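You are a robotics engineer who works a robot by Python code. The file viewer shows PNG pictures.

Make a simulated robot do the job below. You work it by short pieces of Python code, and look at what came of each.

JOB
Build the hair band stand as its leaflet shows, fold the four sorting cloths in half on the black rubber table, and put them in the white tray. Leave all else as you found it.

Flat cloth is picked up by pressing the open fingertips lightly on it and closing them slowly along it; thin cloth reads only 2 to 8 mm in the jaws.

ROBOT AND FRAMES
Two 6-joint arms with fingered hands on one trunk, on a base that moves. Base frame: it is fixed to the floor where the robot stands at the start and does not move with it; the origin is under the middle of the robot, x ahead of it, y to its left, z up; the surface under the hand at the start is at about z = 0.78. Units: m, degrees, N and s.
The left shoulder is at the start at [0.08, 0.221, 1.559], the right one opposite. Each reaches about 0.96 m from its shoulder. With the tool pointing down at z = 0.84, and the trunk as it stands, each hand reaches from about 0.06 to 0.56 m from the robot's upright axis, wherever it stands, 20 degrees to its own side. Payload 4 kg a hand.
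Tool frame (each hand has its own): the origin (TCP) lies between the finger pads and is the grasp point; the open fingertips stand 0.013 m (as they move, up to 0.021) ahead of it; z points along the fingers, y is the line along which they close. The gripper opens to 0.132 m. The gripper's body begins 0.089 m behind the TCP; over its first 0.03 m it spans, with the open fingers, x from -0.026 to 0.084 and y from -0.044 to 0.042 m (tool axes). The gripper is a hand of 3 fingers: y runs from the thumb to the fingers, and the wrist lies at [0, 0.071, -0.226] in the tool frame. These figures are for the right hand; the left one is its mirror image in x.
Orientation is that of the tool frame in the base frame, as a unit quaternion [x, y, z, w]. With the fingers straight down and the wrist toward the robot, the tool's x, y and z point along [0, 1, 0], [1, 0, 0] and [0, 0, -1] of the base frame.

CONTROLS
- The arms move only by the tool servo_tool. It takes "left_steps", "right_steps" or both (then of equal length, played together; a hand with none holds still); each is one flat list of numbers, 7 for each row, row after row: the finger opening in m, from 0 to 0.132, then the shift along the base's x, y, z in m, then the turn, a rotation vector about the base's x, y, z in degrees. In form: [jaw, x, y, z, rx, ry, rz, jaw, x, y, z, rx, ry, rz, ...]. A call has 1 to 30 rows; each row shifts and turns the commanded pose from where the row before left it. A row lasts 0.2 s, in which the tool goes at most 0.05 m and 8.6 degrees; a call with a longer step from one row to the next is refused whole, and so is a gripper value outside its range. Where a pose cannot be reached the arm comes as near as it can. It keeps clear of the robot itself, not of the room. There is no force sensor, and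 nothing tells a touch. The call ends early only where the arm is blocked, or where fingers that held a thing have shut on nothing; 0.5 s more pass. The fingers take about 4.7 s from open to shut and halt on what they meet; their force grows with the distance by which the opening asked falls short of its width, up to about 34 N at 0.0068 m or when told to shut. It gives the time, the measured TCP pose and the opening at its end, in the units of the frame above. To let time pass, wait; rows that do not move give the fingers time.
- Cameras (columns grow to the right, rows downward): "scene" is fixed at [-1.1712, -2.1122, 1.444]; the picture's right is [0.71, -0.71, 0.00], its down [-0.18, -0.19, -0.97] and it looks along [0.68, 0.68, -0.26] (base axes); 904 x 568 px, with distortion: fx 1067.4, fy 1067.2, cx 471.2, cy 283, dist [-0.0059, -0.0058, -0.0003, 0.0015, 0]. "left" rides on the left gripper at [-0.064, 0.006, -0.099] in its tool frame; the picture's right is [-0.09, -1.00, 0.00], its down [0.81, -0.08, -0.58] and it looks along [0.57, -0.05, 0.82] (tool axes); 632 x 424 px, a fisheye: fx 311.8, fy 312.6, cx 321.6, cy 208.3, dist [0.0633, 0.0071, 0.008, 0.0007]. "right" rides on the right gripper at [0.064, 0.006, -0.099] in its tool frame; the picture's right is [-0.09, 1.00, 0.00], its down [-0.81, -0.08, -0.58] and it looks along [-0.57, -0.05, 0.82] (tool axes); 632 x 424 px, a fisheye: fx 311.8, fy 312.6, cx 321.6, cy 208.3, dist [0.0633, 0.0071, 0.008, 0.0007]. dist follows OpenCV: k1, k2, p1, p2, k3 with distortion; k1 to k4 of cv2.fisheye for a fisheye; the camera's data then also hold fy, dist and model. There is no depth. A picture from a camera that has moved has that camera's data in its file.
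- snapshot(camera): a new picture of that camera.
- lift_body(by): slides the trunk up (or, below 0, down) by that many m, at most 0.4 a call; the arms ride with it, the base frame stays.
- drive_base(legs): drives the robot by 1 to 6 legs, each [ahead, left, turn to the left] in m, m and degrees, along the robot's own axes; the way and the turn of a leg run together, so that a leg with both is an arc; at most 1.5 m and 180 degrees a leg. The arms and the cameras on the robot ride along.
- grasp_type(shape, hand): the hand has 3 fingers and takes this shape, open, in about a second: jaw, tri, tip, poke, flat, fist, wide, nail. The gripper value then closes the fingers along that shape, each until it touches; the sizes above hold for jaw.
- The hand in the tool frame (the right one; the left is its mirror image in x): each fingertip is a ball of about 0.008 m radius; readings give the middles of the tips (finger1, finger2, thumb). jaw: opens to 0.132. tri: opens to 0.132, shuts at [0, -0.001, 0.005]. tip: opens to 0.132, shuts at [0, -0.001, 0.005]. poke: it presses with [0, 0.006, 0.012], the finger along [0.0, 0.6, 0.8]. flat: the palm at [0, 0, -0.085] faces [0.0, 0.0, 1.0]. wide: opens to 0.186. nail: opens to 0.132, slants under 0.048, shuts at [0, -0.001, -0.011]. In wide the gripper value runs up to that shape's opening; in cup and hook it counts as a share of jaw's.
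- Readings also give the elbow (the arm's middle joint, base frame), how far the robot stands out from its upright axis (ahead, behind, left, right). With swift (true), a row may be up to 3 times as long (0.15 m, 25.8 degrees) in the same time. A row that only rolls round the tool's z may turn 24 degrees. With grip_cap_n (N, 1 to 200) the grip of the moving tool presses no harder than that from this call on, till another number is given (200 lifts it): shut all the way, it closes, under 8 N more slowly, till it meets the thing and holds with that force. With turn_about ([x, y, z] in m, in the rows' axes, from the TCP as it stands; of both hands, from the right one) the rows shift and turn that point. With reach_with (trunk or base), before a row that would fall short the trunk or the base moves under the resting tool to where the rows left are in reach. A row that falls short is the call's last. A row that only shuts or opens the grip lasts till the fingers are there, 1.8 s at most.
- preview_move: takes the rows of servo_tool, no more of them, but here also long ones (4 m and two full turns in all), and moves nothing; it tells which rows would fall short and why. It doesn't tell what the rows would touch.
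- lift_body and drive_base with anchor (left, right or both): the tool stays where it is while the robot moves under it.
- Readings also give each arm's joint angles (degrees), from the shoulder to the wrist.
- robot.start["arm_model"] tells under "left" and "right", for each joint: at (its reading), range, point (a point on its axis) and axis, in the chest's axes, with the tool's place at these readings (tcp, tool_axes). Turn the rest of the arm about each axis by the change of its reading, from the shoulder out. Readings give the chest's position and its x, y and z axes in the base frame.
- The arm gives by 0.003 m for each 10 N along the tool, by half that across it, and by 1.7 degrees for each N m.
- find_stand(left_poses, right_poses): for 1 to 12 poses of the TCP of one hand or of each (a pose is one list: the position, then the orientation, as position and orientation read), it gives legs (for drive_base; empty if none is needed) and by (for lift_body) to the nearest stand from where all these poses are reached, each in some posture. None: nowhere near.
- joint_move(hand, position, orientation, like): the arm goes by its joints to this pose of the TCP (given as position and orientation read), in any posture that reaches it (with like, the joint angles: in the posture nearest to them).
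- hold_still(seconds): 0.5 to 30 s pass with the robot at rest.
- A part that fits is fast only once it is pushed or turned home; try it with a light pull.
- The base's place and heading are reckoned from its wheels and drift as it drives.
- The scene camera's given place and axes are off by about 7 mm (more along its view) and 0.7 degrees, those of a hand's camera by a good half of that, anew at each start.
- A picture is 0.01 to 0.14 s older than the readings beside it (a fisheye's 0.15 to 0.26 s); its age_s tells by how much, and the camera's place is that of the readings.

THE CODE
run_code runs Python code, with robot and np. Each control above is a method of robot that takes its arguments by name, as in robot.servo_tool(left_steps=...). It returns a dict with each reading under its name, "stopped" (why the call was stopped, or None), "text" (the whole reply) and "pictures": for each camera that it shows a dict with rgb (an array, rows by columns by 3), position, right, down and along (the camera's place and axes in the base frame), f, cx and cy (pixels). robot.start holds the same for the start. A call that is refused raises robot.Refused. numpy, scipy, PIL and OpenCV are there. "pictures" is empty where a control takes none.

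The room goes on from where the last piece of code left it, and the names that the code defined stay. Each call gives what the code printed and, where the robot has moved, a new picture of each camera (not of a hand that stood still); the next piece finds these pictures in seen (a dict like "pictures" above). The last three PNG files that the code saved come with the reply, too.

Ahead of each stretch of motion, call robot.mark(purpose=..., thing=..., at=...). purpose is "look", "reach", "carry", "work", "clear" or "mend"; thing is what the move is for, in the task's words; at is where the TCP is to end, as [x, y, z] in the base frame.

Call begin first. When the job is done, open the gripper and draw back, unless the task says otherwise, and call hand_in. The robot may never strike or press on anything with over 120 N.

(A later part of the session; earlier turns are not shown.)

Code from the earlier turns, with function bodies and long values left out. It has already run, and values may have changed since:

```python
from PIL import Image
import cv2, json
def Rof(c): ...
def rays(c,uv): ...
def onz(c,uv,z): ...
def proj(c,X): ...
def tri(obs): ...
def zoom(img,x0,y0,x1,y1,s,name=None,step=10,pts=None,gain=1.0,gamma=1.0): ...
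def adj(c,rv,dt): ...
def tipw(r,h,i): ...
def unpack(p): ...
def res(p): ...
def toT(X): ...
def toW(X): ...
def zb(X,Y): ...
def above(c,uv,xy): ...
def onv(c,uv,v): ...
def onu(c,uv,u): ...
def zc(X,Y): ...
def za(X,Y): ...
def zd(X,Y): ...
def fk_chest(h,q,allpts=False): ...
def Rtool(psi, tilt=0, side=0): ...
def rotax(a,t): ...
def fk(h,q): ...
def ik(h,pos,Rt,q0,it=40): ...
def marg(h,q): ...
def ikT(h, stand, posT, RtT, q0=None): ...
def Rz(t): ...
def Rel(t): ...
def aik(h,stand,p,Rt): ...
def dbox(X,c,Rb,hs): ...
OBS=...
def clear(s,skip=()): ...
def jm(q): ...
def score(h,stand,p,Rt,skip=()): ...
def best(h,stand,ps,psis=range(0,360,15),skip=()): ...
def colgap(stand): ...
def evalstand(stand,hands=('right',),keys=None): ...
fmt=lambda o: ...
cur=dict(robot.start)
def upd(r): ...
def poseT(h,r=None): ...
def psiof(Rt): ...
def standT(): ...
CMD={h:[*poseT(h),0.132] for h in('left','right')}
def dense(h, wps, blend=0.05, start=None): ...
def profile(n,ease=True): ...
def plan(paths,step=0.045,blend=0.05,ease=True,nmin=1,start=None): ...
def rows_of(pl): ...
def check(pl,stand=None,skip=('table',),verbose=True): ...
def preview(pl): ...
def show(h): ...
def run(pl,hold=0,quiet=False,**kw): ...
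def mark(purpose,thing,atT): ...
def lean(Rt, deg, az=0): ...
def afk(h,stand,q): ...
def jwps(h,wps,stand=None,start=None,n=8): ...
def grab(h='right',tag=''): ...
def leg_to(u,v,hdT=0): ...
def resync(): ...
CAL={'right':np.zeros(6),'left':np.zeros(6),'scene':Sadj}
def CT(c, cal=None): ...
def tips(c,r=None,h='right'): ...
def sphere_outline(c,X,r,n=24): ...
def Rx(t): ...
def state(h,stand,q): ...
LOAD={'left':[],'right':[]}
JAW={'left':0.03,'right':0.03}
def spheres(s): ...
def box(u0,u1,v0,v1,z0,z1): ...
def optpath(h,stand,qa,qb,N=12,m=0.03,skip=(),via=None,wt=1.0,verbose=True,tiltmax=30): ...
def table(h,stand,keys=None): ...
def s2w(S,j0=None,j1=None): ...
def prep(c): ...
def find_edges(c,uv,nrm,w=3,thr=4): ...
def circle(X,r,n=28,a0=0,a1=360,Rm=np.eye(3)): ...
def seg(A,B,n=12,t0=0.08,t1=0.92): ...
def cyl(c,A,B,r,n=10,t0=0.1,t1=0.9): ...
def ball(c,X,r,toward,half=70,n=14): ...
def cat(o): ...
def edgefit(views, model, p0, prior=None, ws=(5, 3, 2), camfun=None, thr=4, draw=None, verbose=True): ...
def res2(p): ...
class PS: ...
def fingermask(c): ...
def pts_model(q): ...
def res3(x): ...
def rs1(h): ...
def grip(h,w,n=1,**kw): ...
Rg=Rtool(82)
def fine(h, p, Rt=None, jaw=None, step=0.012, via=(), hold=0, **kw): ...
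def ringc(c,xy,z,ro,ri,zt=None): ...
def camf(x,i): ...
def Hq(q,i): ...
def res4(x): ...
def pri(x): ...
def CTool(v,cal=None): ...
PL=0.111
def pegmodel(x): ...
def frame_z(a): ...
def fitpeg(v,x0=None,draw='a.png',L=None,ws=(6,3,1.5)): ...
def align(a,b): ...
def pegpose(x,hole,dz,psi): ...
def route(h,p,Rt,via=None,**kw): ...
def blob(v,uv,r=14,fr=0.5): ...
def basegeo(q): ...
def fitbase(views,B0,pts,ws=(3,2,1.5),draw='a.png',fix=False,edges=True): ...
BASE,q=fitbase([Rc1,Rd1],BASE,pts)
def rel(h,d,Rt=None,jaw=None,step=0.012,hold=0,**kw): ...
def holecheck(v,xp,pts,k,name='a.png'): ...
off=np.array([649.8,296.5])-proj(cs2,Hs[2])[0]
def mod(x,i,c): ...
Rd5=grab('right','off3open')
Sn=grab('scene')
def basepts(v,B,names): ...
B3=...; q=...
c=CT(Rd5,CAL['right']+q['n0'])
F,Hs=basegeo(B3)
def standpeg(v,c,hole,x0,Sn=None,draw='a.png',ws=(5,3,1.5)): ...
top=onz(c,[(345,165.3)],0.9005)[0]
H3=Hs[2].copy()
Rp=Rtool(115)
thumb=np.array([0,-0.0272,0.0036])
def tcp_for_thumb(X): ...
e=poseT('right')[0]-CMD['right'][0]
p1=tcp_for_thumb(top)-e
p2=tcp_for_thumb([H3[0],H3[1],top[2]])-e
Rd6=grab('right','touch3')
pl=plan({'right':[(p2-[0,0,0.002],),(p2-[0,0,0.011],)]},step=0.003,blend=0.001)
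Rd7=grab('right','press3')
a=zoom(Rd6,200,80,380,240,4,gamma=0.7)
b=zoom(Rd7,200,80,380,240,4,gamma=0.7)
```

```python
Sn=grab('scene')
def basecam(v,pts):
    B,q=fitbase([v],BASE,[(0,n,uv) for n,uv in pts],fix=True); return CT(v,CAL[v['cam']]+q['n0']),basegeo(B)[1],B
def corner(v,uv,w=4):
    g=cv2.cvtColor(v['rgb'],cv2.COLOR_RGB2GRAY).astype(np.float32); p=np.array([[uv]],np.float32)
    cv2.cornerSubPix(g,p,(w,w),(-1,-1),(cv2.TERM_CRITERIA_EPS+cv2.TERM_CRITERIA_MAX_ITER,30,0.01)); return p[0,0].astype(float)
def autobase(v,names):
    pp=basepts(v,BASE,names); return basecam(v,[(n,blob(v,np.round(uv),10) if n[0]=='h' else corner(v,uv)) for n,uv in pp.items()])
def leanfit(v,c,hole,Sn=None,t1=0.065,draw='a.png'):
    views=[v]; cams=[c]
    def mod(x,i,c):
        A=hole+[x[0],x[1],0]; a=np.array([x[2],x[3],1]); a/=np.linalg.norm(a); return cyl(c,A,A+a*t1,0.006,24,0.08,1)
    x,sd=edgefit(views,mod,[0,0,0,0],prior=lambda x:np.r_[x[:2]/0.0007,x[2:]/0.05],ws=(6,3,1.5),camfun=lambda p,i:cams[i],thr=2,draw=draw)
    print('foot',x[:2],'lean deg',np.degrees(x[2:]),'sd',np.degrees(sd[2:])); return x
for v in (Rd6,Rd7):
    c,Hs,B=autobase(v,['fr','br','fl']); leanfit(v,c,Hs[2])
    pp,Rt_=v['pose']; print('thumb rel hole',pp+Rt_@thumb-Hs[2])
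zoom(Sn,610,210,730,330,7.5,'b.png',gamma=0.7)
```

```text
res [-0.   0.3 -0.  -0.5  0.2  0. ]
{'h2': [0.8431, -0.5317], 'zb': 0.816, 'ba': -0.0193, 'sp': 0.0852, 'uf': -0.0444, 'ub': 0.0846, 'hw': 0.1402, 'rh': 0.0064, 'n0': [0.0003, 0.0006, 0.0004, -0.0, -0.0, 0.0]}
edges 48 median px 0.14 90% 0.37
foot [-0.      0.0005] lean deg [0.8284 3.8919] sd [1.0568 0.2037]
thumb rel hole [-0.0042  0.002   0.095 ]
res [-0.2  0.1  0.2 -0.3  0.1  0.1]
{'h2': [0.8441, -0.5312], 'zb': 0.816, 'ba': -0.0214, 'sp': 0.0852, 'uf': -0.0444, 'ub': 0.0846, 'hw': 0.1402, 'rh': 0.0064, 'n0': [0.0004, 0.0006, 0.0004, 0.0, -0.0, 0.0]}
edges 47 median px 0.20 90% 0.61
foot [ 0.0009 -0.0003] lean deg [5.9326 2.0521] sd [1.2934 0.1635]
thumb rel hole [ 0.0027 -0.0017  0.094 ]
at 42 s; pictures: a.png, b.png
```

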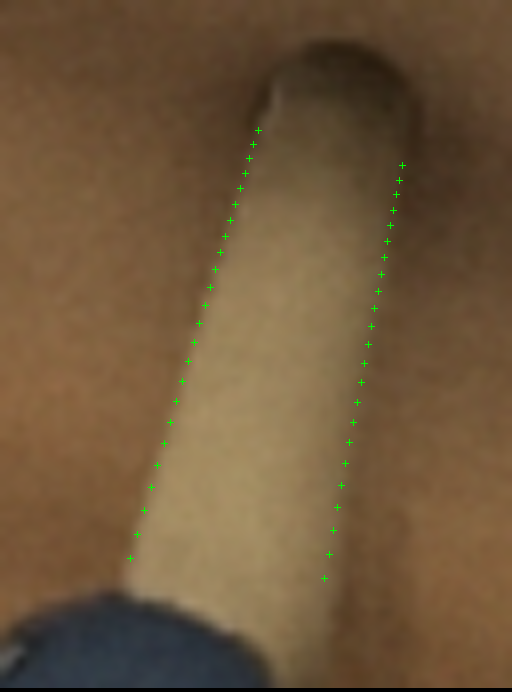

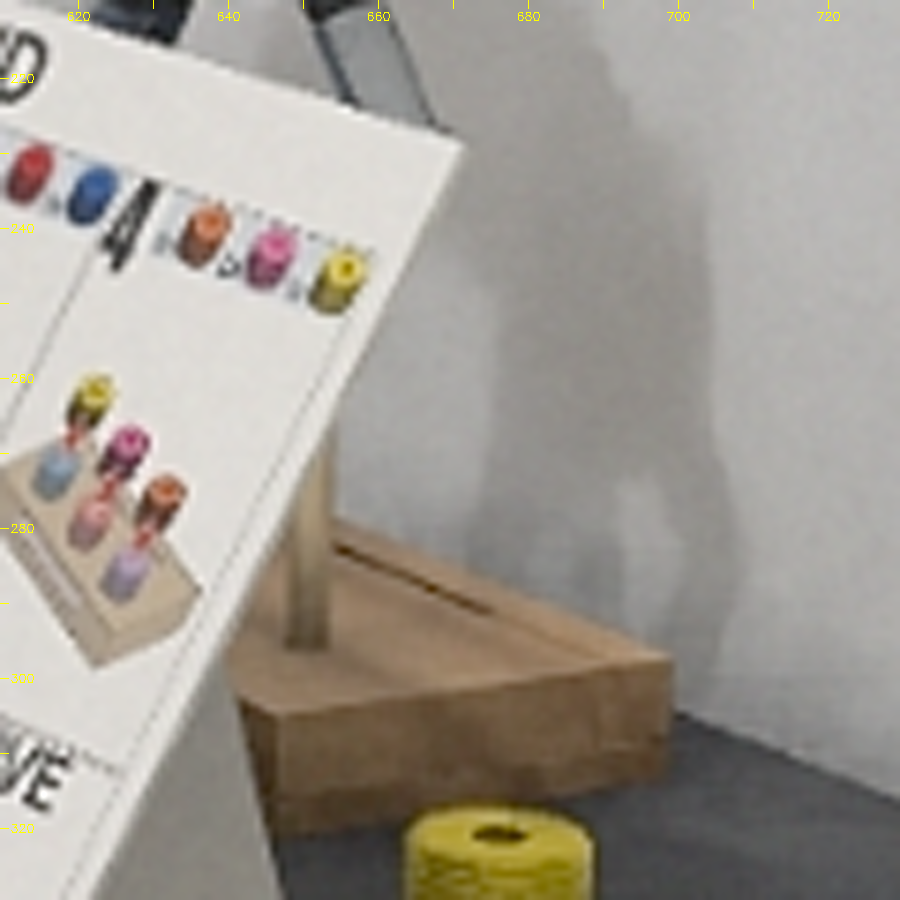

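```python
rel('right',[-0.004,0.001,-0.0042],step=0.003); print(cur['right_fingertips'])
Rd8=grab('right','press3b')
c,Hs,B=autobase(Rd8,['fr','br','fl']); leanfit(Rd8,c,Hs[2]); pp,Rt_=Rd8['pose']; print('thumb rel hole',pp+Rt_@thumb-Hs[2])
```

```text
right at [ 0.8304 -0.5922  0.9126] psi 114.8 err mm [ 3.8 -1.3 15.6] deg [-1.44 -1.32 -0.14] jaw 0.0362 q [26.9, 25.2, 0.0, 64.3, -29.0, -58.0, -132.4] chest z 1.4989
[[0.0122, 0.0257, 0.0055], [-0.0123, 0.0254, 0.0051], [0.0, -0.0278, 0.0036]]
res [ 0. -0.  0.  0. -0. -0.]
{'h2': [0.8444, -0.5314], 'zb': 0.816, 'ba': -0.0196, 'sp': 0.0852, 'uf': -0.0444, 'ub': 0.0846, 'hw': 0.1402, 'rh': 0.0064, 'n0': [0.0, -0.0, -0.0, 0.0, -0.0, 0.0]}
edges 33 median px 0.51 90% 0.95
foot [-0.0002  0.0018] lean deg [2.2917 1.5695] sd [1.4153 0.2078]
thumb rel hole [-0.0008 -0.0003  0.0939]
at 43 s; pictures: scene, a.png
```

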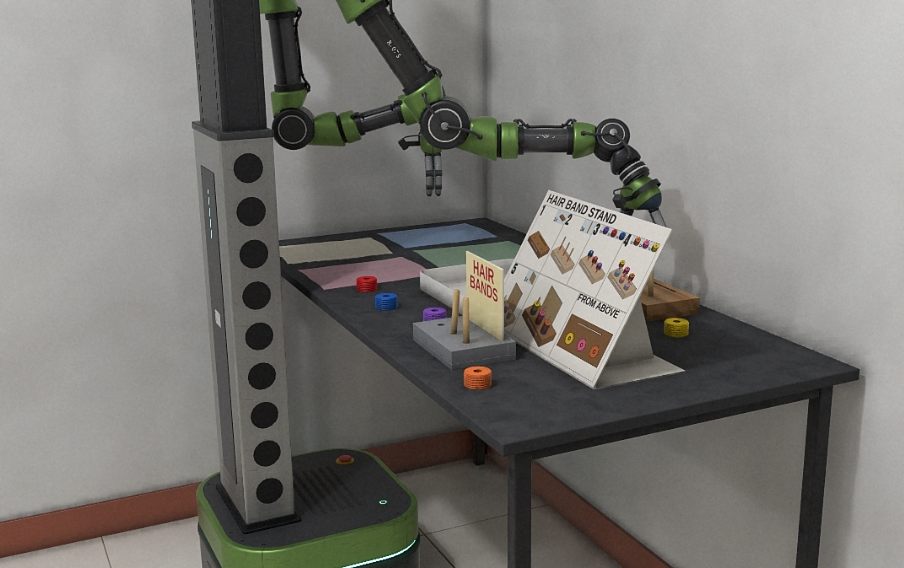

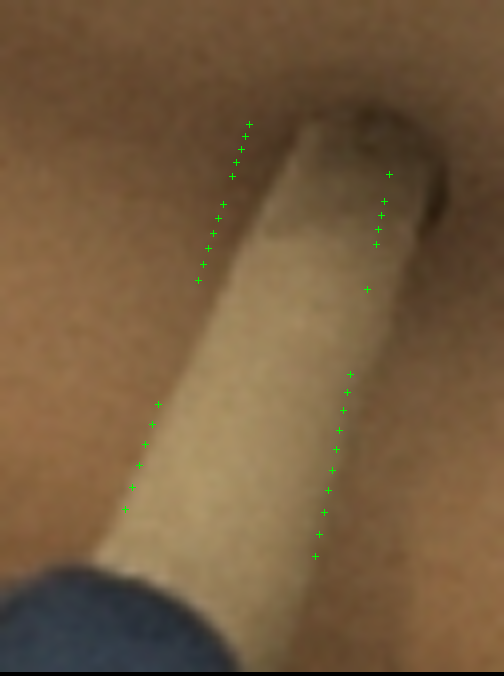

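```python
Sn=grab('scene')
def ov(v):
    pp=basepts(v,BASE,['h1','h2','h3','fr','br','fl']); c=CT(v)
    return zoom(v,80,0,620,260,2.3,pts=list(pp.values())+list(proj(c,[(0.8088,-0.7537,0.806),(0.834,-0.3312,0.806)])),gamma=0.7)
Image.fromarray(np.vstack([ov(Rd7),ov(Rd8)])).save('a.png')
zoom(Sn,610,210,730,330,7.5,'b.png',gamma=0.7)
```

```text
at 43 s; pictures: a.png, b.png
```

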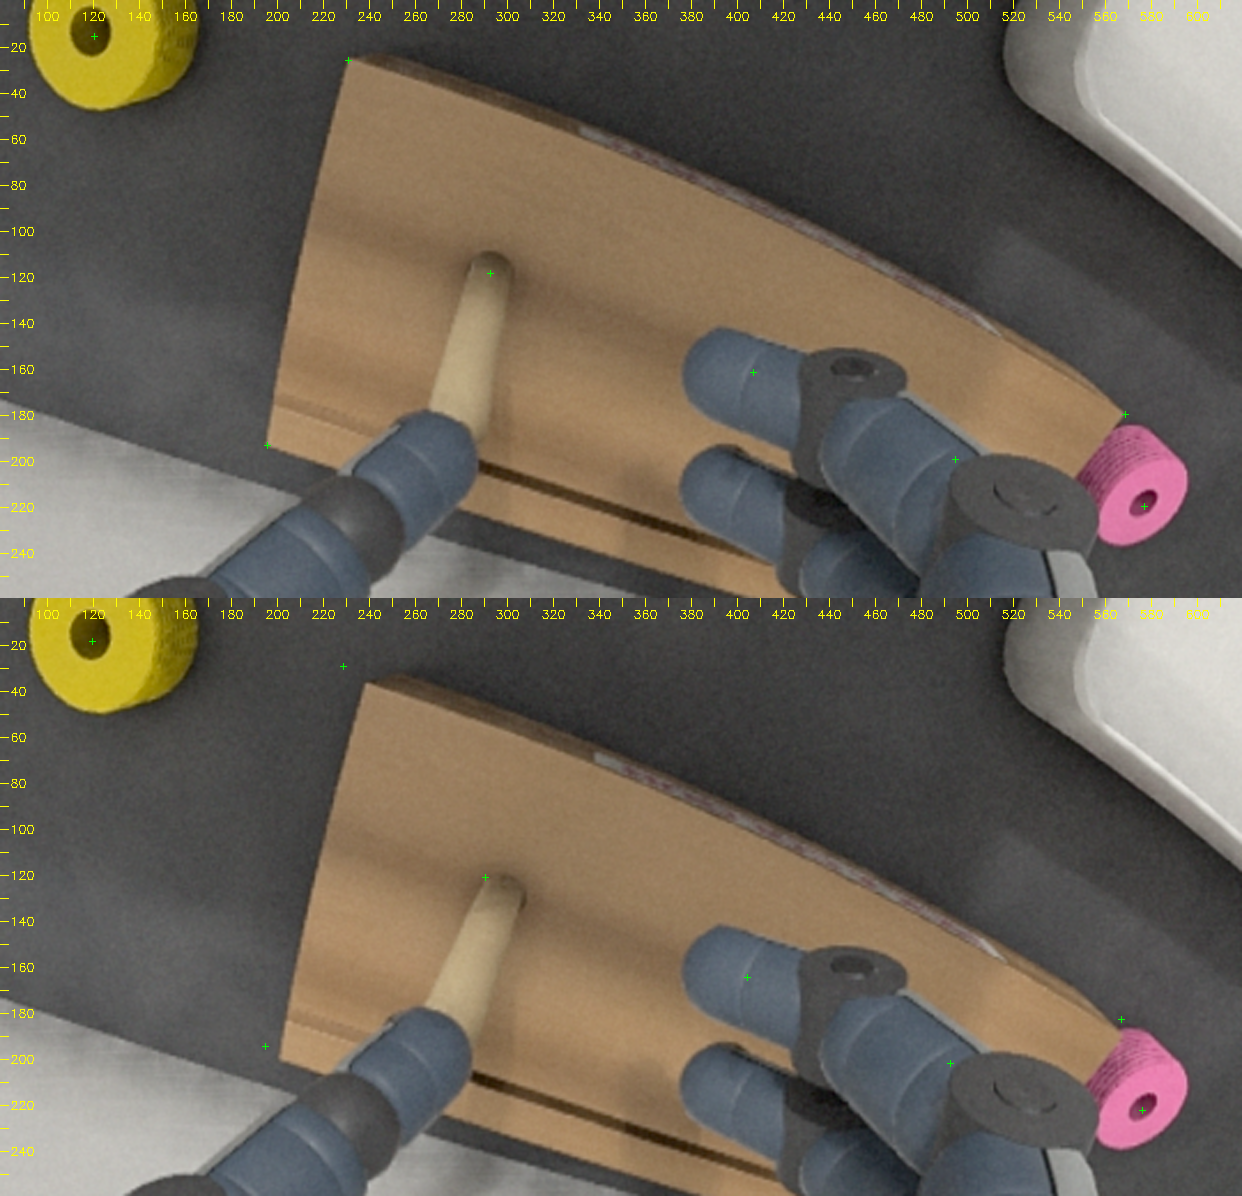

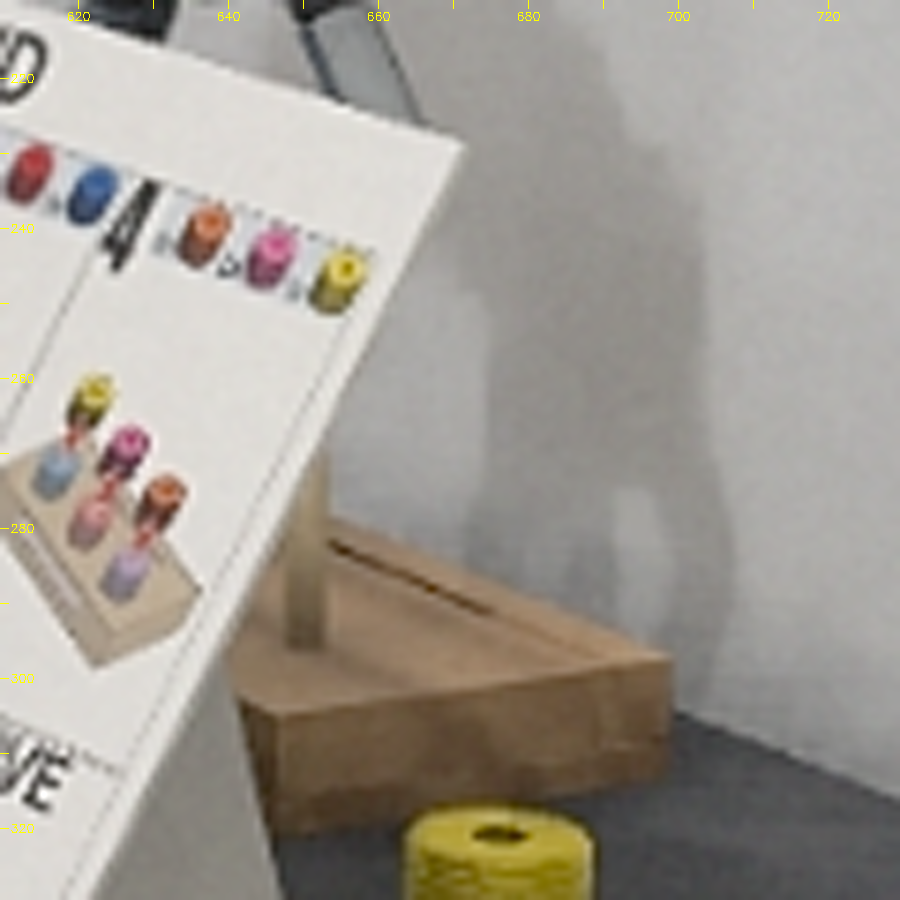

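```python
c,Hs,B=basecam(Rd8,[('fr',corner(Rd8,(238.3,36.5))),('br',corner(Rd8,(201,200)))]); print(Hs[2],proj(c,Hs[2]))
def baseedges(v,B0,holes=(),pegs=(),ws=(6,3,1.5),draw='a.png',extra=None,sides='frbl'):
    def geo(x): B=dict(B0); B['h2']=x[:2]; B['ba']=x[2]; return B
    cf=lambda x,i: CT(v,CAL[v['cam']]+x[3:9])
    def mod(x,i,c):
        B=geo(x); F,Hs=basegeo(B); o=[]; a,b,w=B['uf'],B['ub'],B['hw']
        if 'f' in sides: o.append(seg(F(a,w),F(a,-w),30,0.03,0.97))
        if 'r' in sides: o.append(seg(F(a,-w),F(b,-w),16))
        if 'b' in sides: o.append(seg(F(b,w),F(b,-w),30,0.03,0.97))
        if 'l' in sides: o.append(seg(F(a,w),F(b,w),16))
        for k in holes: o.append(circle(Hs[k],B['rh'],16))
        return cat(o)
    x0=np.r_[B0['h2'],B0['ba'],np.zeros(6)]
    if 'mask' not in v: v['mask']=fingermask(v)
    x,sd=edgefit([v],mod,x0,prior=lambda x:np.r_[(x[:2]-x0[:2])/0.02,(x[2]-x0[2])/0.1,x[3:6]/np.radians(0.22),x[6:9]/0.0006],ws=ws,camfun=cf,draw=draw)
    B=geo(x); print('base',B['h2'],np.degrees(B['ba']).round(2)); return cf(x,0),basegeo(B)[1],B
c,Hs,B=baseedges(Rd8,B,ws=(2,1.5)); x=leanfit(Rd8,c,Hs[2],draw='b.png'); pp,Rt_=Rd8['pose']; print('thumb rel hole',pp+Rt_@thumb-Hs[2])
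```

```text
res [-0.1  0.3  0.2 -0.6]
{'h2': [0.8479, -0.5246], 'zb': 0.8161, 'ba': -0.0274, 'sp': 0.0852, 'uf': -0.0444, 'ub': 0.0846, 'hw': 0.1402, 'rh': 0.0064, 'n0': [0.0009, 0.0004, 0.0003, -0.0, -0.0001, 0.0001]}
[ 0.8455 -0.6098  0.8161] [[299.0782 128.6506]]
edges 64 median px 0.11 90% 0.35
base [ 0.8472 -0.5249] -1.66
edges 45 median px 0.15 90% 0.58
foot [-0.0001 -0.001 ] lean deg [ 1.8664 -2.3352] sd [1.2078 0.1789]
thumb rel hole [-0.0028 -0.0068  0.0938]
at 43 s; pictures: a.png, b.png
```

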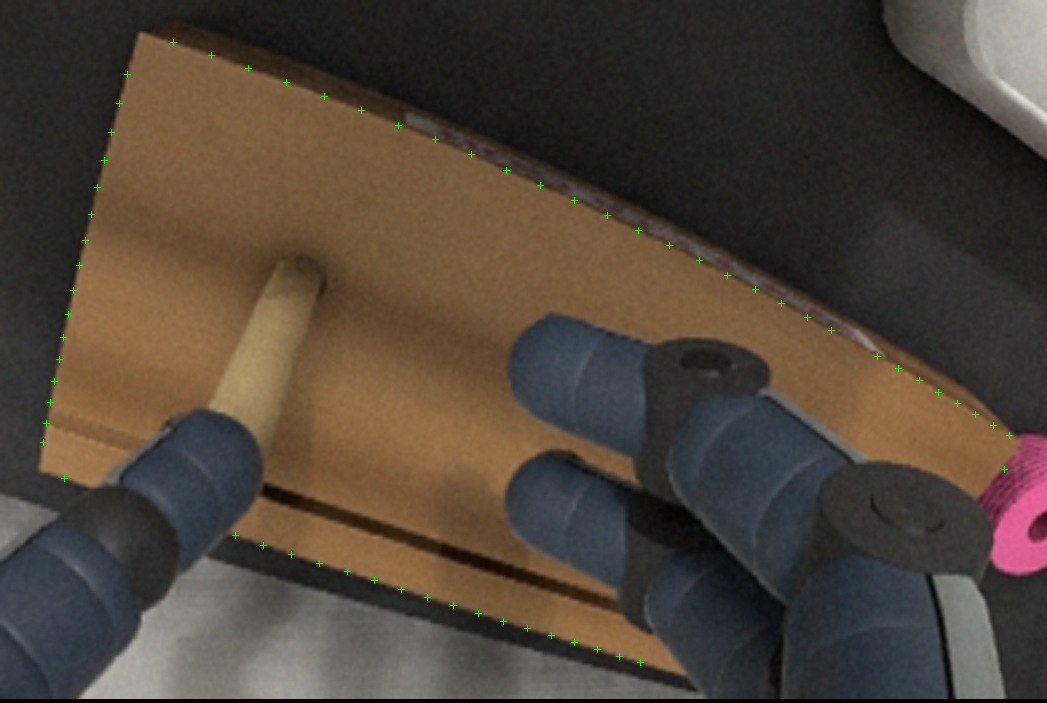

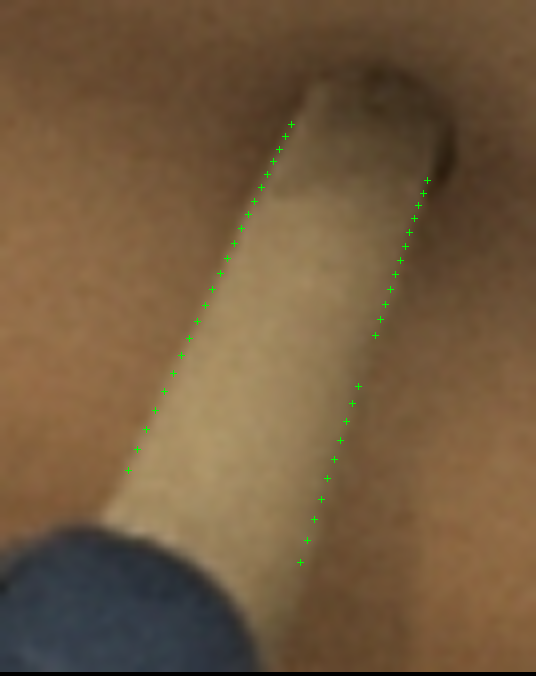

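```python
BASE=B; H3=Hs[2].copy()
p0=CMD['right'][0].copy(); p1=p0+[0.0062,0.0048,0.0165]
tg=np.r_[H3[:2],0.889]-Rp@[0,0.0034,0]-[0.0002,0,0]
mark('work','first peg',tg)
pl=plan({'right':[(p1,)]},step=0.005); run(pl)
pl=plan({'right':[(p1+[0,0,0.006],),(tg+[0,0,0.033],None,0.026),(tg,None,0.022)]},step=0.016,blend=0.004); run(pl)
Rd9=grab('right','regrip3'); c,Hs,B=baseedges(Rd9,BASE,ws=(3,1.5)); x=standpeg(Rd9,c,Hs[2],[0,0,0,0,0.087],draw='b.png'); print(Hs[2],poseT('right')[0]+Rp@[0,0.0034,0])
```

```text
right at [ 0.8329 -0.5857  0.9148] psi 114.9 err mm [0.1 0.4 1.3] deg [-0.02 -0.26 -0.14] jaw 0.0355 q [26.4, 25.5, 0.0, 65.0, -27.9, -60.3, -133.2] chest z 1.4987
right at [ 0.8462 -0.6136  0.8888] psi 114.7 err mm [ 0.2 -0.4 -0.2] deg [ 0.15 -0.06 -0.26] jaw 0.0216 q [28.4, 31.7, 0.0, 50.7, -29.2, -52.4, -130.7] chest z 1.4987
edges 56 median px 0.46 90% 1.12
base [ 0.8457 -0.525 ] -0.94
edges 52 median px 0.27 90% 0.65
foot off [0.001  0.0002] lean deg [2.3134 0.6533] len 0.08231967766072901 sd [0.0006 0.0003 0.0139 0.0065 0.001 ]
[ 0.8443 -0.6102  0.8161] [ 0.8447 -0.6105  0.8888]
at 46 s; pictures: scene, right, a.png, b.png
```

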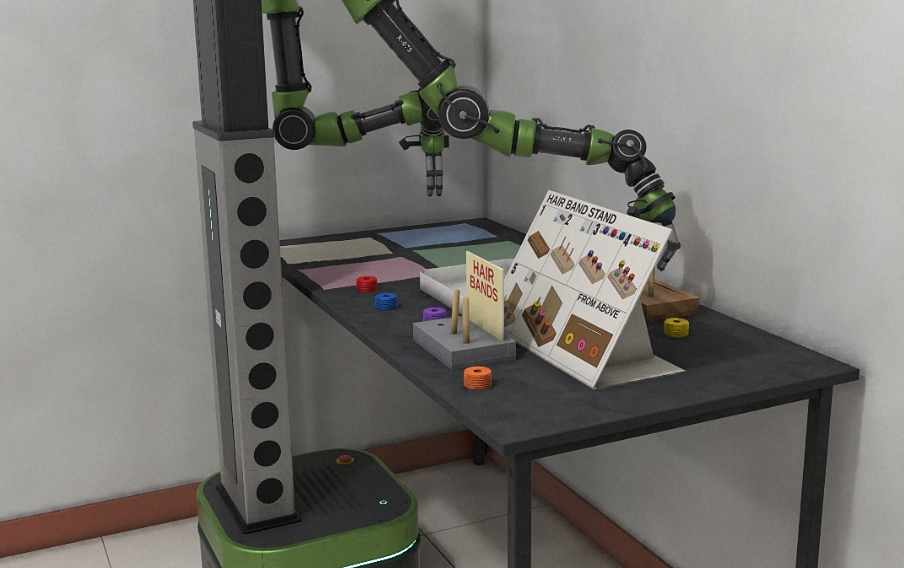

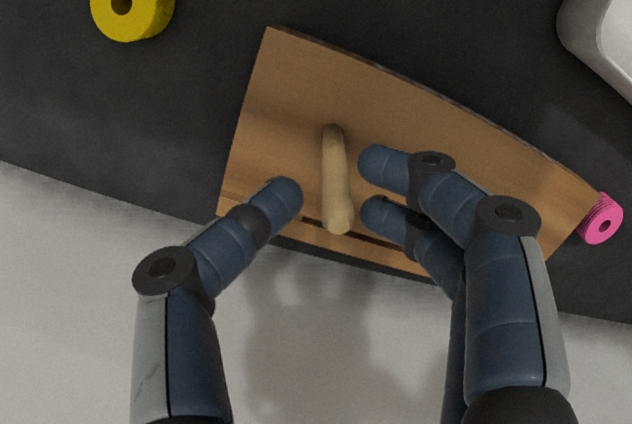

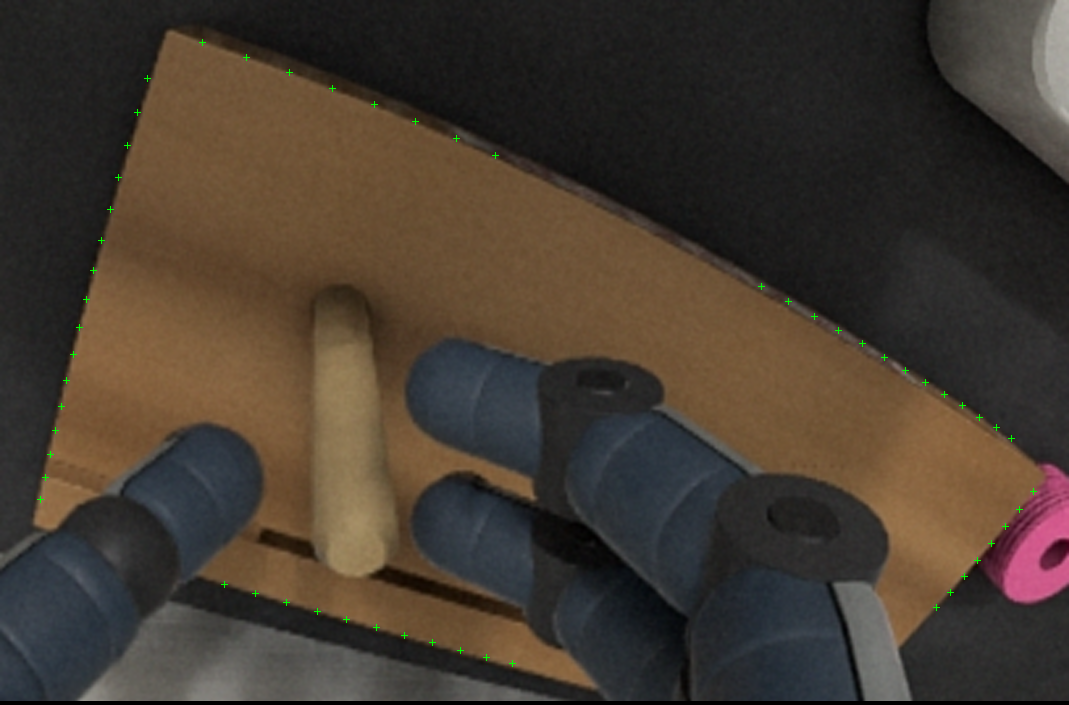

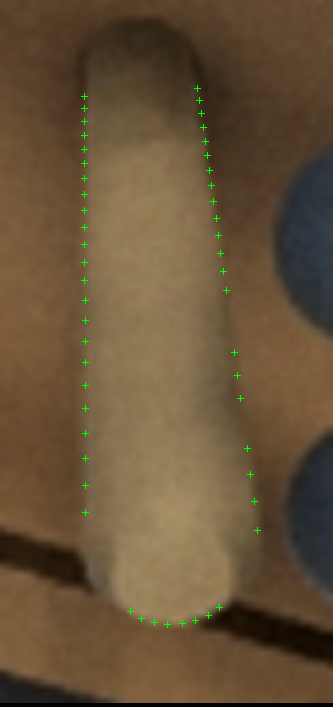

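```python
BASE=B
grip('right',0.004,grip_cap_n=4)
Re1=grab('right','pull0')
rel('right',[0,0,0.004],step=0.004)
Re2=grab('right','pull1'); print(cur['right_fingertips'],cur['right_gripper_width'])
a=zoom(Re1,200,10,420,260,3.5,gamma=0.7); b=zoom(Re2,200,10,420,260,3.5,gamma=0.7); Image.fromarray(np.hstack([a,b])).save('a.png')
print(corner(Re1,(268,27)),corner(Re2,(268,26)),basepts(Re1,BASE,['fr']),basepts(Re2,BASE,['fr']))
```

```text
grip 0.004 [[0.0117, 0.0111, 0.0052], [-0.0118, 0.0132, 0.006], [0.0002, -0.0117, 0.0038]] None [ 0.8462 -0.6137  0.8889]
right at [ 0.8463 -0.6136  0.8923] psi 114.7 err mm [ 0.3 -0.3 -0.7] deg [ 0.19 -0.17 -0.26] jaw 0.005 q [28.4, 31.5, 0.0, 51.6, -29.0, -53.0, -131.1] chest z 1.4987
[[0.0119, 0.01, 0.0052], [-0.0114, 0.0092, 0.0063], [-0.0003, -0.012, 0.0039]] 0.005
[267.2814  25.7079] [268.4409  25.6476] {'fr': array([266.4465,  23.2078])} {'fr': array([267.0472,  22.9206])}
at 48 s; pictures: scene, right, a.png
```

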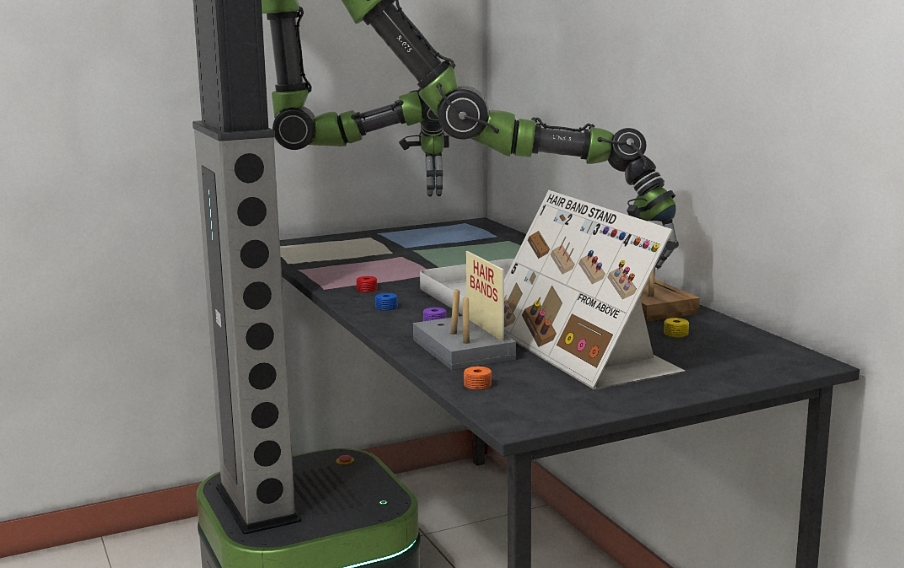

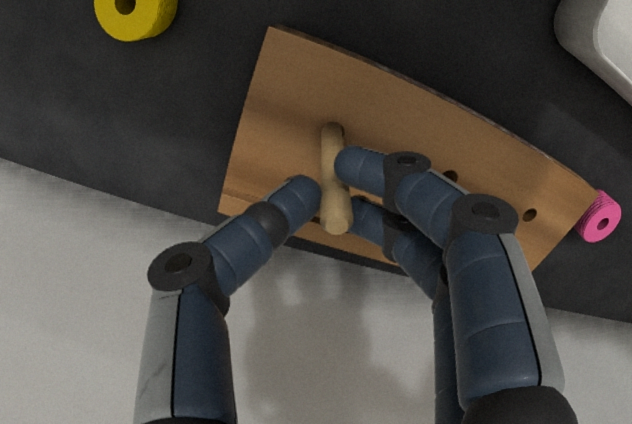

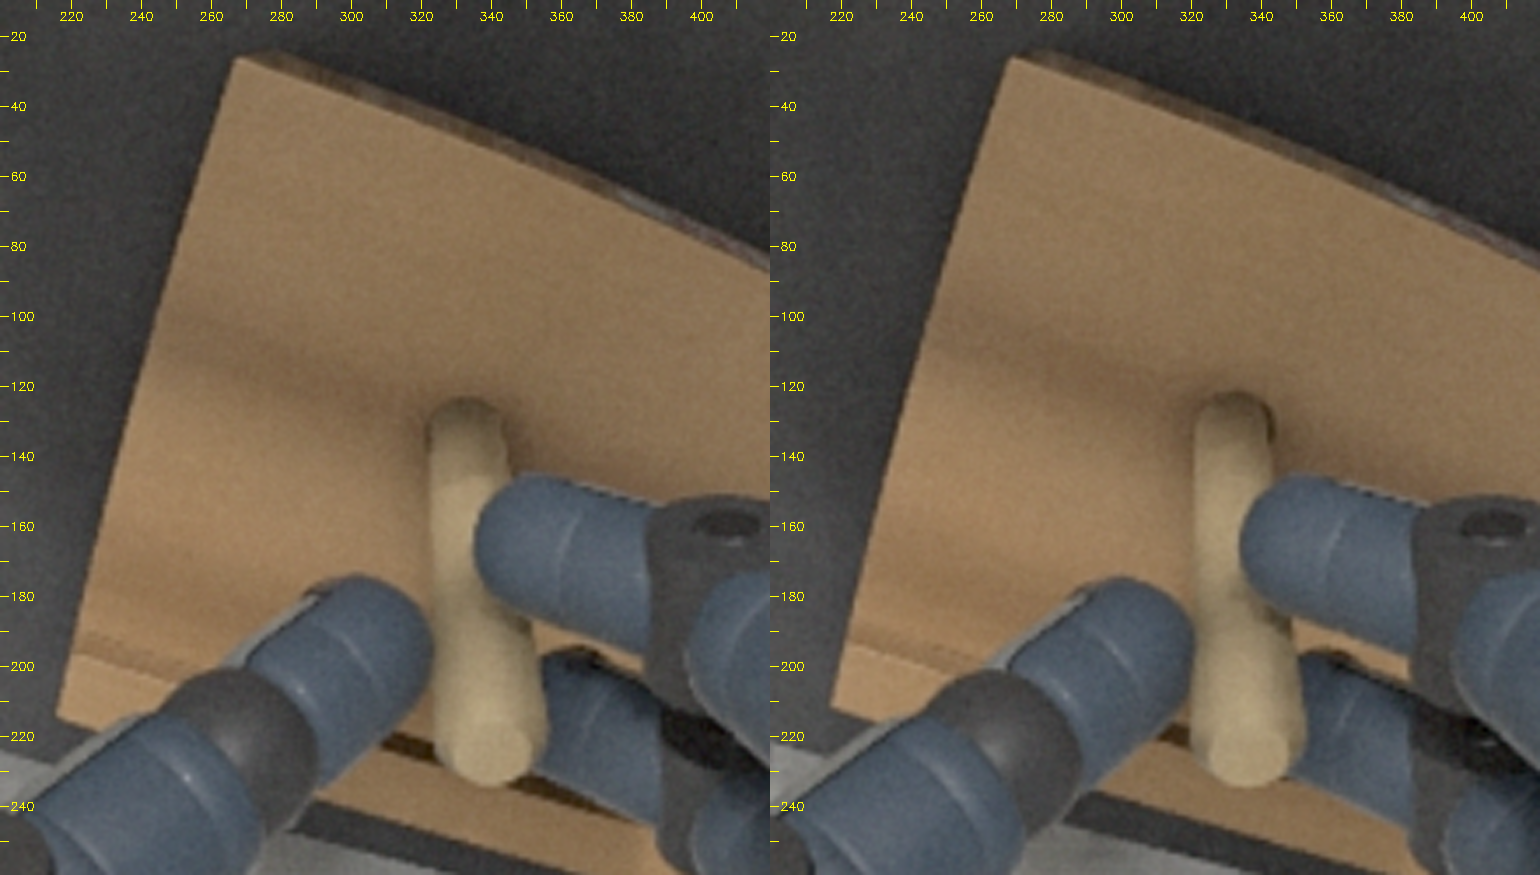

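```python
mark('work','first peg',CMD['right'][0]+[0,0,-0.0045])
rel('right',[-0.0004,0.001,-0.0045],step=0.005)
mark('clear','first peg',CMD['right'][0]+[0,0,0.045])
grip('right',0.02)
rel('right',[0,0,0.04],jaw=0.026,step=0.02)
Re3=grab('right','done3'); c,Hs,B=baseedges(Re3,BASE,holes=(0,1),ws=(4,2,1.5),sides='rb'); x=standpeg(Re3,c,Hs[2],[0,0,0,0,0.087],draw='b.png')
BASE=B; print(Hs)
```

```text
right at [ 0.8457 -0.6123  0.8881] psi 114.7 err mm [ 0.2 -0.1 -0.4] deg [ 0.26 -0.02 -0.26] jaw 0.0047 q [28.3, 31.5, 0.0, 50.9, -29.3, -52.5, -130.6] chest z 1.4987
grip 0.0216 [[0.0122, 0.0182, 0.0035], [-0.0122, 0.0197, 0.0049], [0.0008, -0.0203, 0.0047]] None [ 0.8456 -0.6121  0.8879]
right at [ 0.8459 -0.6123  0.9281] psi 114.7 err mm [ 0.4 -0.1 -0.4] deg [ 0.15 -0.06 -0.26] jaw 0.0252 q [28.3, 29.9, 0.0, 60.2, -26.8, -59.3, -135.0] chest z 1.4987
edges 24 median px 0.06 90% 0.14
base [ 0.85   -0.5252] -1.75
edges 55 median px 0.15 90% 0.47
foot off [0.     0.0004] lean deg [3.2554 1.0451] len 0.07871504347954025 sd [0.0006 0.0003 0.0172 0.0073 0.0016]
[array([ 0.8526, -0.44  ,  0.8161]), array([ 0.85  , -0.5252,  0.8161]), array([ 0.8474, -0.6104,  0.8161])]
at 51 s; pictures: scene, right, a.png, b.png
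```

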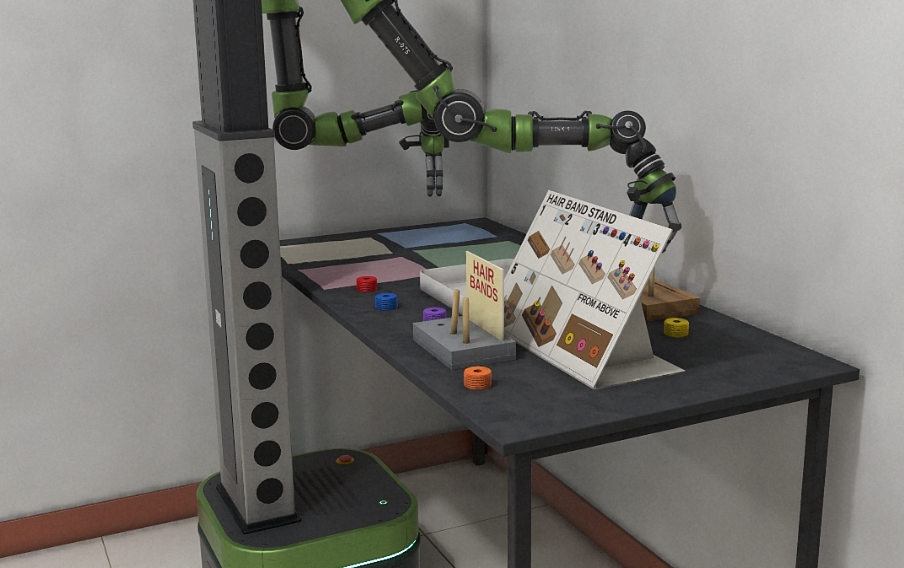

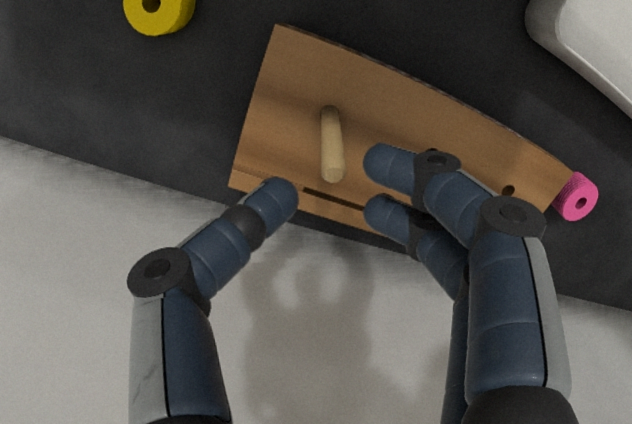

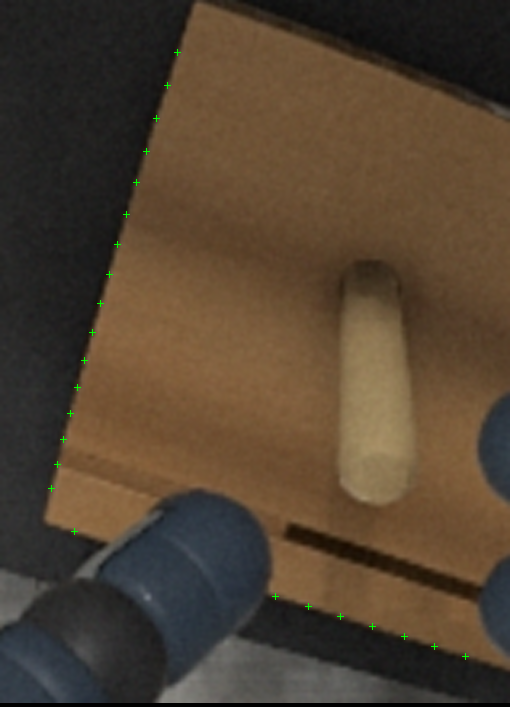

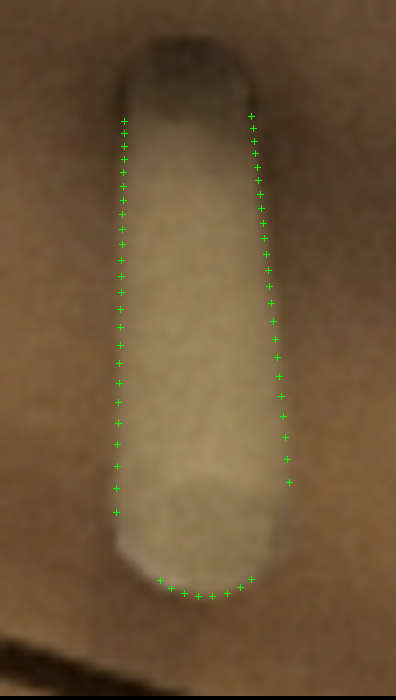

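```python
BASE['h2']=np.array([0.8478,-0.525]); BASE['ba']=np.radians(-1.6)
OBS['base']=box(0.80,0.935,-0.668,-0.382,0.78,0.817); OBS['bp3']=box(0.839,0.852,-0.617,-0.604,0.8,0.904); OBS['hp']=box(0.365,0.38,-0.715,-0.64,0.8,0.904)
LOAD['right']=[]; JAW['right']=0.03
HP=[np.array([0.3743,-0.5873]),np.array([0.3728,-0.6477]),np.array([0.3713,-0.708])]
tg=np.r_[HP[1],0.935]-Rg@[0,0.002,0]
def go(h,p,Rt,jaw=None,via=None,purpose=None,thing=None,m=0.035,N=14,step=0.045,skip=(),pre=(),post=(),dry=False,wt=2,**kw):
    j0=CMD[h][2]; save=CMD[h]
    if pre: CMD[h]=[np.array(pre[-1][0]),pre[-1][1] if len(pre[-1])>1 and pre[-1][1] is not None else save[1],j0]
    S=route(h,p,Rt,via=via,m=m,N=N,wt=wt,skip=skip); CMD[h]=save
    w=s2w(S[1:],j0,jaw)
    pl=plan({h:list(pre)+w+list(post)},blend=0.012,step=step); check(pl,skip=('table',)+tuple(skip))
    r=robot.preview_move(**{h+'_steps':[float(x) for x in rows_of(pl[h])[:30].ravel()]})
    if 'every row' not in r['text'] or dry: print(r['text'][:600]); print(np.c_[pl[h][0],[psiof(x) for x in pl[h][1].as_matrix()],[np.degrees(np.arccos(min(1,-x[2,2]))) for x in pl[h][1].as_matrix()]].round(3)); return pl
    mark(purpose,thing,pl[h][0][-1]); run(pl,**kw); return pl
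go('right',tg,Rg,0.036,via=[((0.6,-0.42,0.98),Rtool(110))],purpose='reach',thing='second peg')
Rf1=grab('right','abovepeg2'); zoom(Rf1,180,60,470,260,4,'a.png')
```

```text
cost 0.060 len 0.67 jlen [68. 50.  0. 90. 15. 57. 34.] leaflet 0.034 sign 0.034 bp3 0.034 hp 0.048 col 0.034 joint 8.955
right 17 rows; leaflet 0.031@8 sign 0.032@15 base 0.099@0 bp3 0.017@0 hp 0.018@17 col 0.034@11 joint 8.952@13 reach 0.062@0 sing 59.210@0 | max dq 11.0 end [ 78. -12.   0. 115. -15. -65. 157.]
right at [ 0.3729 -0.6501  0.9346] psi 82.2 err mm [ 0.4 -0.4 -0.4] deg [0.1  0.12 0.19] jaw 0.034 q [77.9, -12.0, 0.0, 114.5, -14.3, -65.0, -158.0] chest z 1.4987
at 56 s; pictures: scene, right, a.png
```

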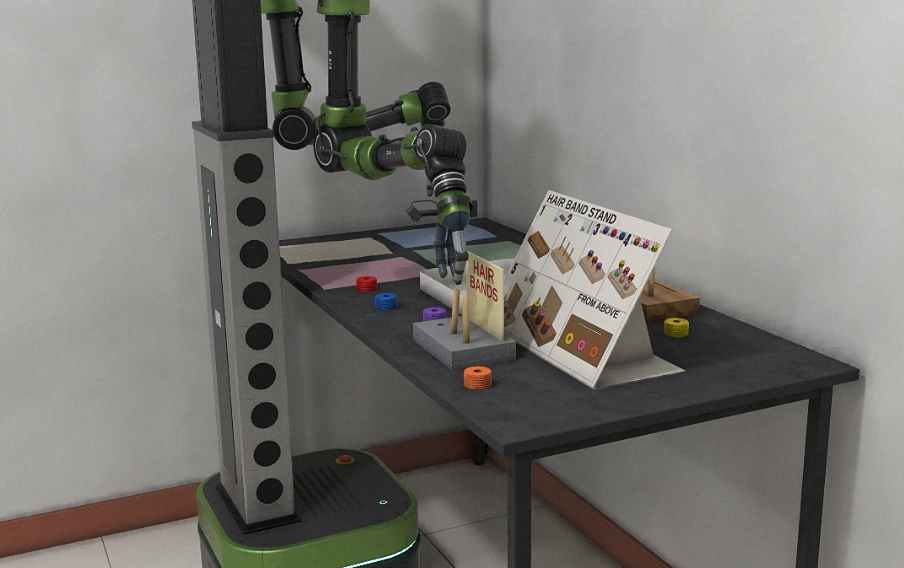

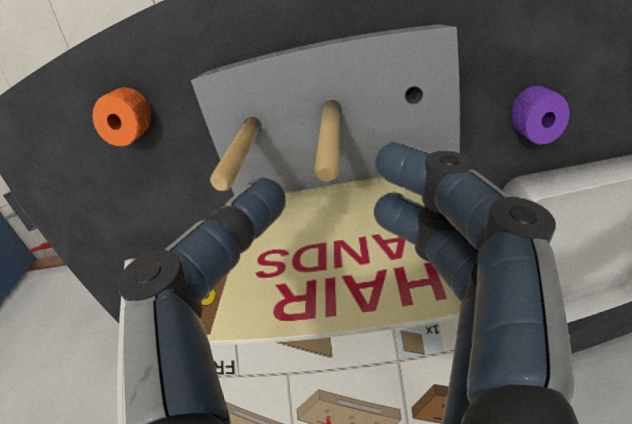

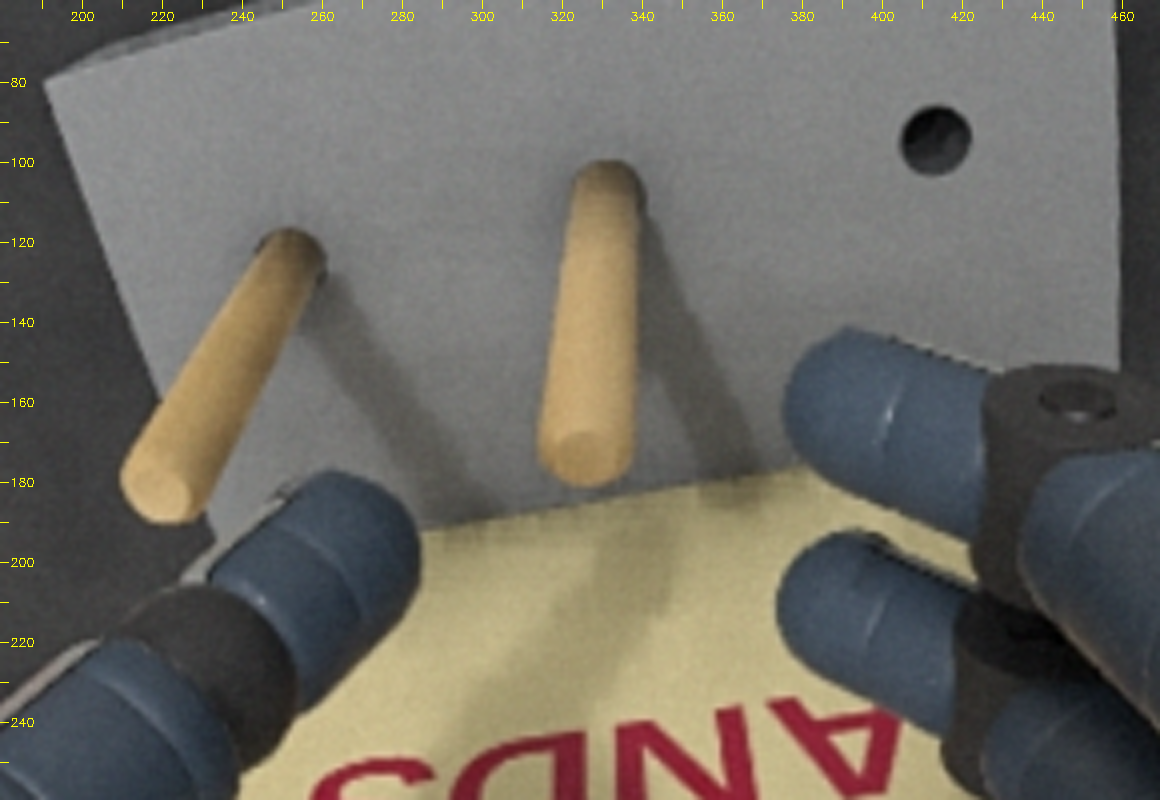

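```python
c=CT(Rf1); ft=onz(c,[blob(Rf1,(413,95),12),(331.7,108.2),(252,125)],0.815); tp=onz(c,[(325.8,174),(219.5,183)],0.9025); print(ft,tp)
print('cmd-meas',CMD['right'][0]-poseT('right')[0])
```

```text
[[ 0.3746 -0.5869  0.815 ]
 [ 0.3734 -0.6469  0.815 ]
 [ 0.372  -0.7075  0.815 ]] [[ 0.3788 -0.6531  0.9025]
 [ 0.3714 -0.7067  0.9025]]
cmd-meas [-0.0004  0.0004  0.0004]
at 56 s; pictures: none, as the robot has not moved
```

```python
def pickpeg(foot,top,name):
    ax=(top-foot)/np.linalg.norm(top-foot); Rt=align(np.array([0,0,1.]),ax)@Rg
    e=CMD['right'][0]-poseT('right')[0]
    tg=top-ax*0.0155-Rt@[0,0.002,0]+e*0.5
    mark('reach',name,tg)
    pl=plan({'right':[(tg+ax*0.032,Rt,0.022),(tg,Rt,0.022)]},step=0.014,blend=0.004); check(pl); run(pl)
    grip('right',0.004,n=2,grip_cap_n=5)
    up=np.r_[foot[:2],0.937]-Rg@[0,0.002,0]; mark('carry',name,up)
    pl=plan({'right':[(tg+ax*0.027,Rt),(up,Rg)]},step=0.014,blend=0.004); run(pl); print(cur['right_fingertips'])
pickpeg(ft[1],tp[0],'second peg')
Rf2=grab('right','peg2up'); zoom(Rf2,260,70,420,260,5,'a.png')
xp=fitpeg(Rf2,np.array([0,0.002,-0.0155,0,0,PL,0.004]),draw='b.png',L=0.111)
```

```text
right 6 rows; sign 0.021@4 holder 0.058@6 hp -0.018@6 col 0.062@0 joint 14.506@0 sing 63.664@6 | max dq 3.0 end [ 75.  -9.   0. 104. -19. -64. 155.]
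right at [ 0.3781 -0.6549  0.8868] psi 81.8 err mm [ 0.7 -1.1 -0.3] deg [ 0.09  0.09 -0.09] jaw 0.0218 q [75.3, -8.5, 0.0, 103.8, -18.7, -63.5, -154.7] chest z 1.4987
grip 0.0074 [[0.0118, 0.0114, 0.005], [-0.0132, 0.0099, 0.0046], [-0.0001, -0.0101, 0.0035]] None [ 0.378  -0.6549  0.8866]
right at [ 0.3734 -0.6498  0.9368] psi 82.0 err mm [ 0.3 -0.9 -0.2] deg [-0.12  0.1  -0.03] jaw 0.004 q [77.7, -12.0, 0.0, 114.8, -14.6, -65.3, -157.6] chest z 1.4987
[[0.0122, 0.0105, 0.0048], [-0.0114, 0.0096, 0.0049], [0.0002, -0.0099, 0.0039]]
edges 44 median px 0.39 90% 0.93
top [-0.0004  0.0042 -0.0178] tilt deg [ 0.7491 -4.0626] L 0.111 rt 0.0043 tip [ 0.001  -0.0037  0.0929] sd [0.0006 0.0001 0.0008 0.0044 0.0016 0.0003 0.0001]
at 61 s; pictures: scene, right, a.png, b.png
```

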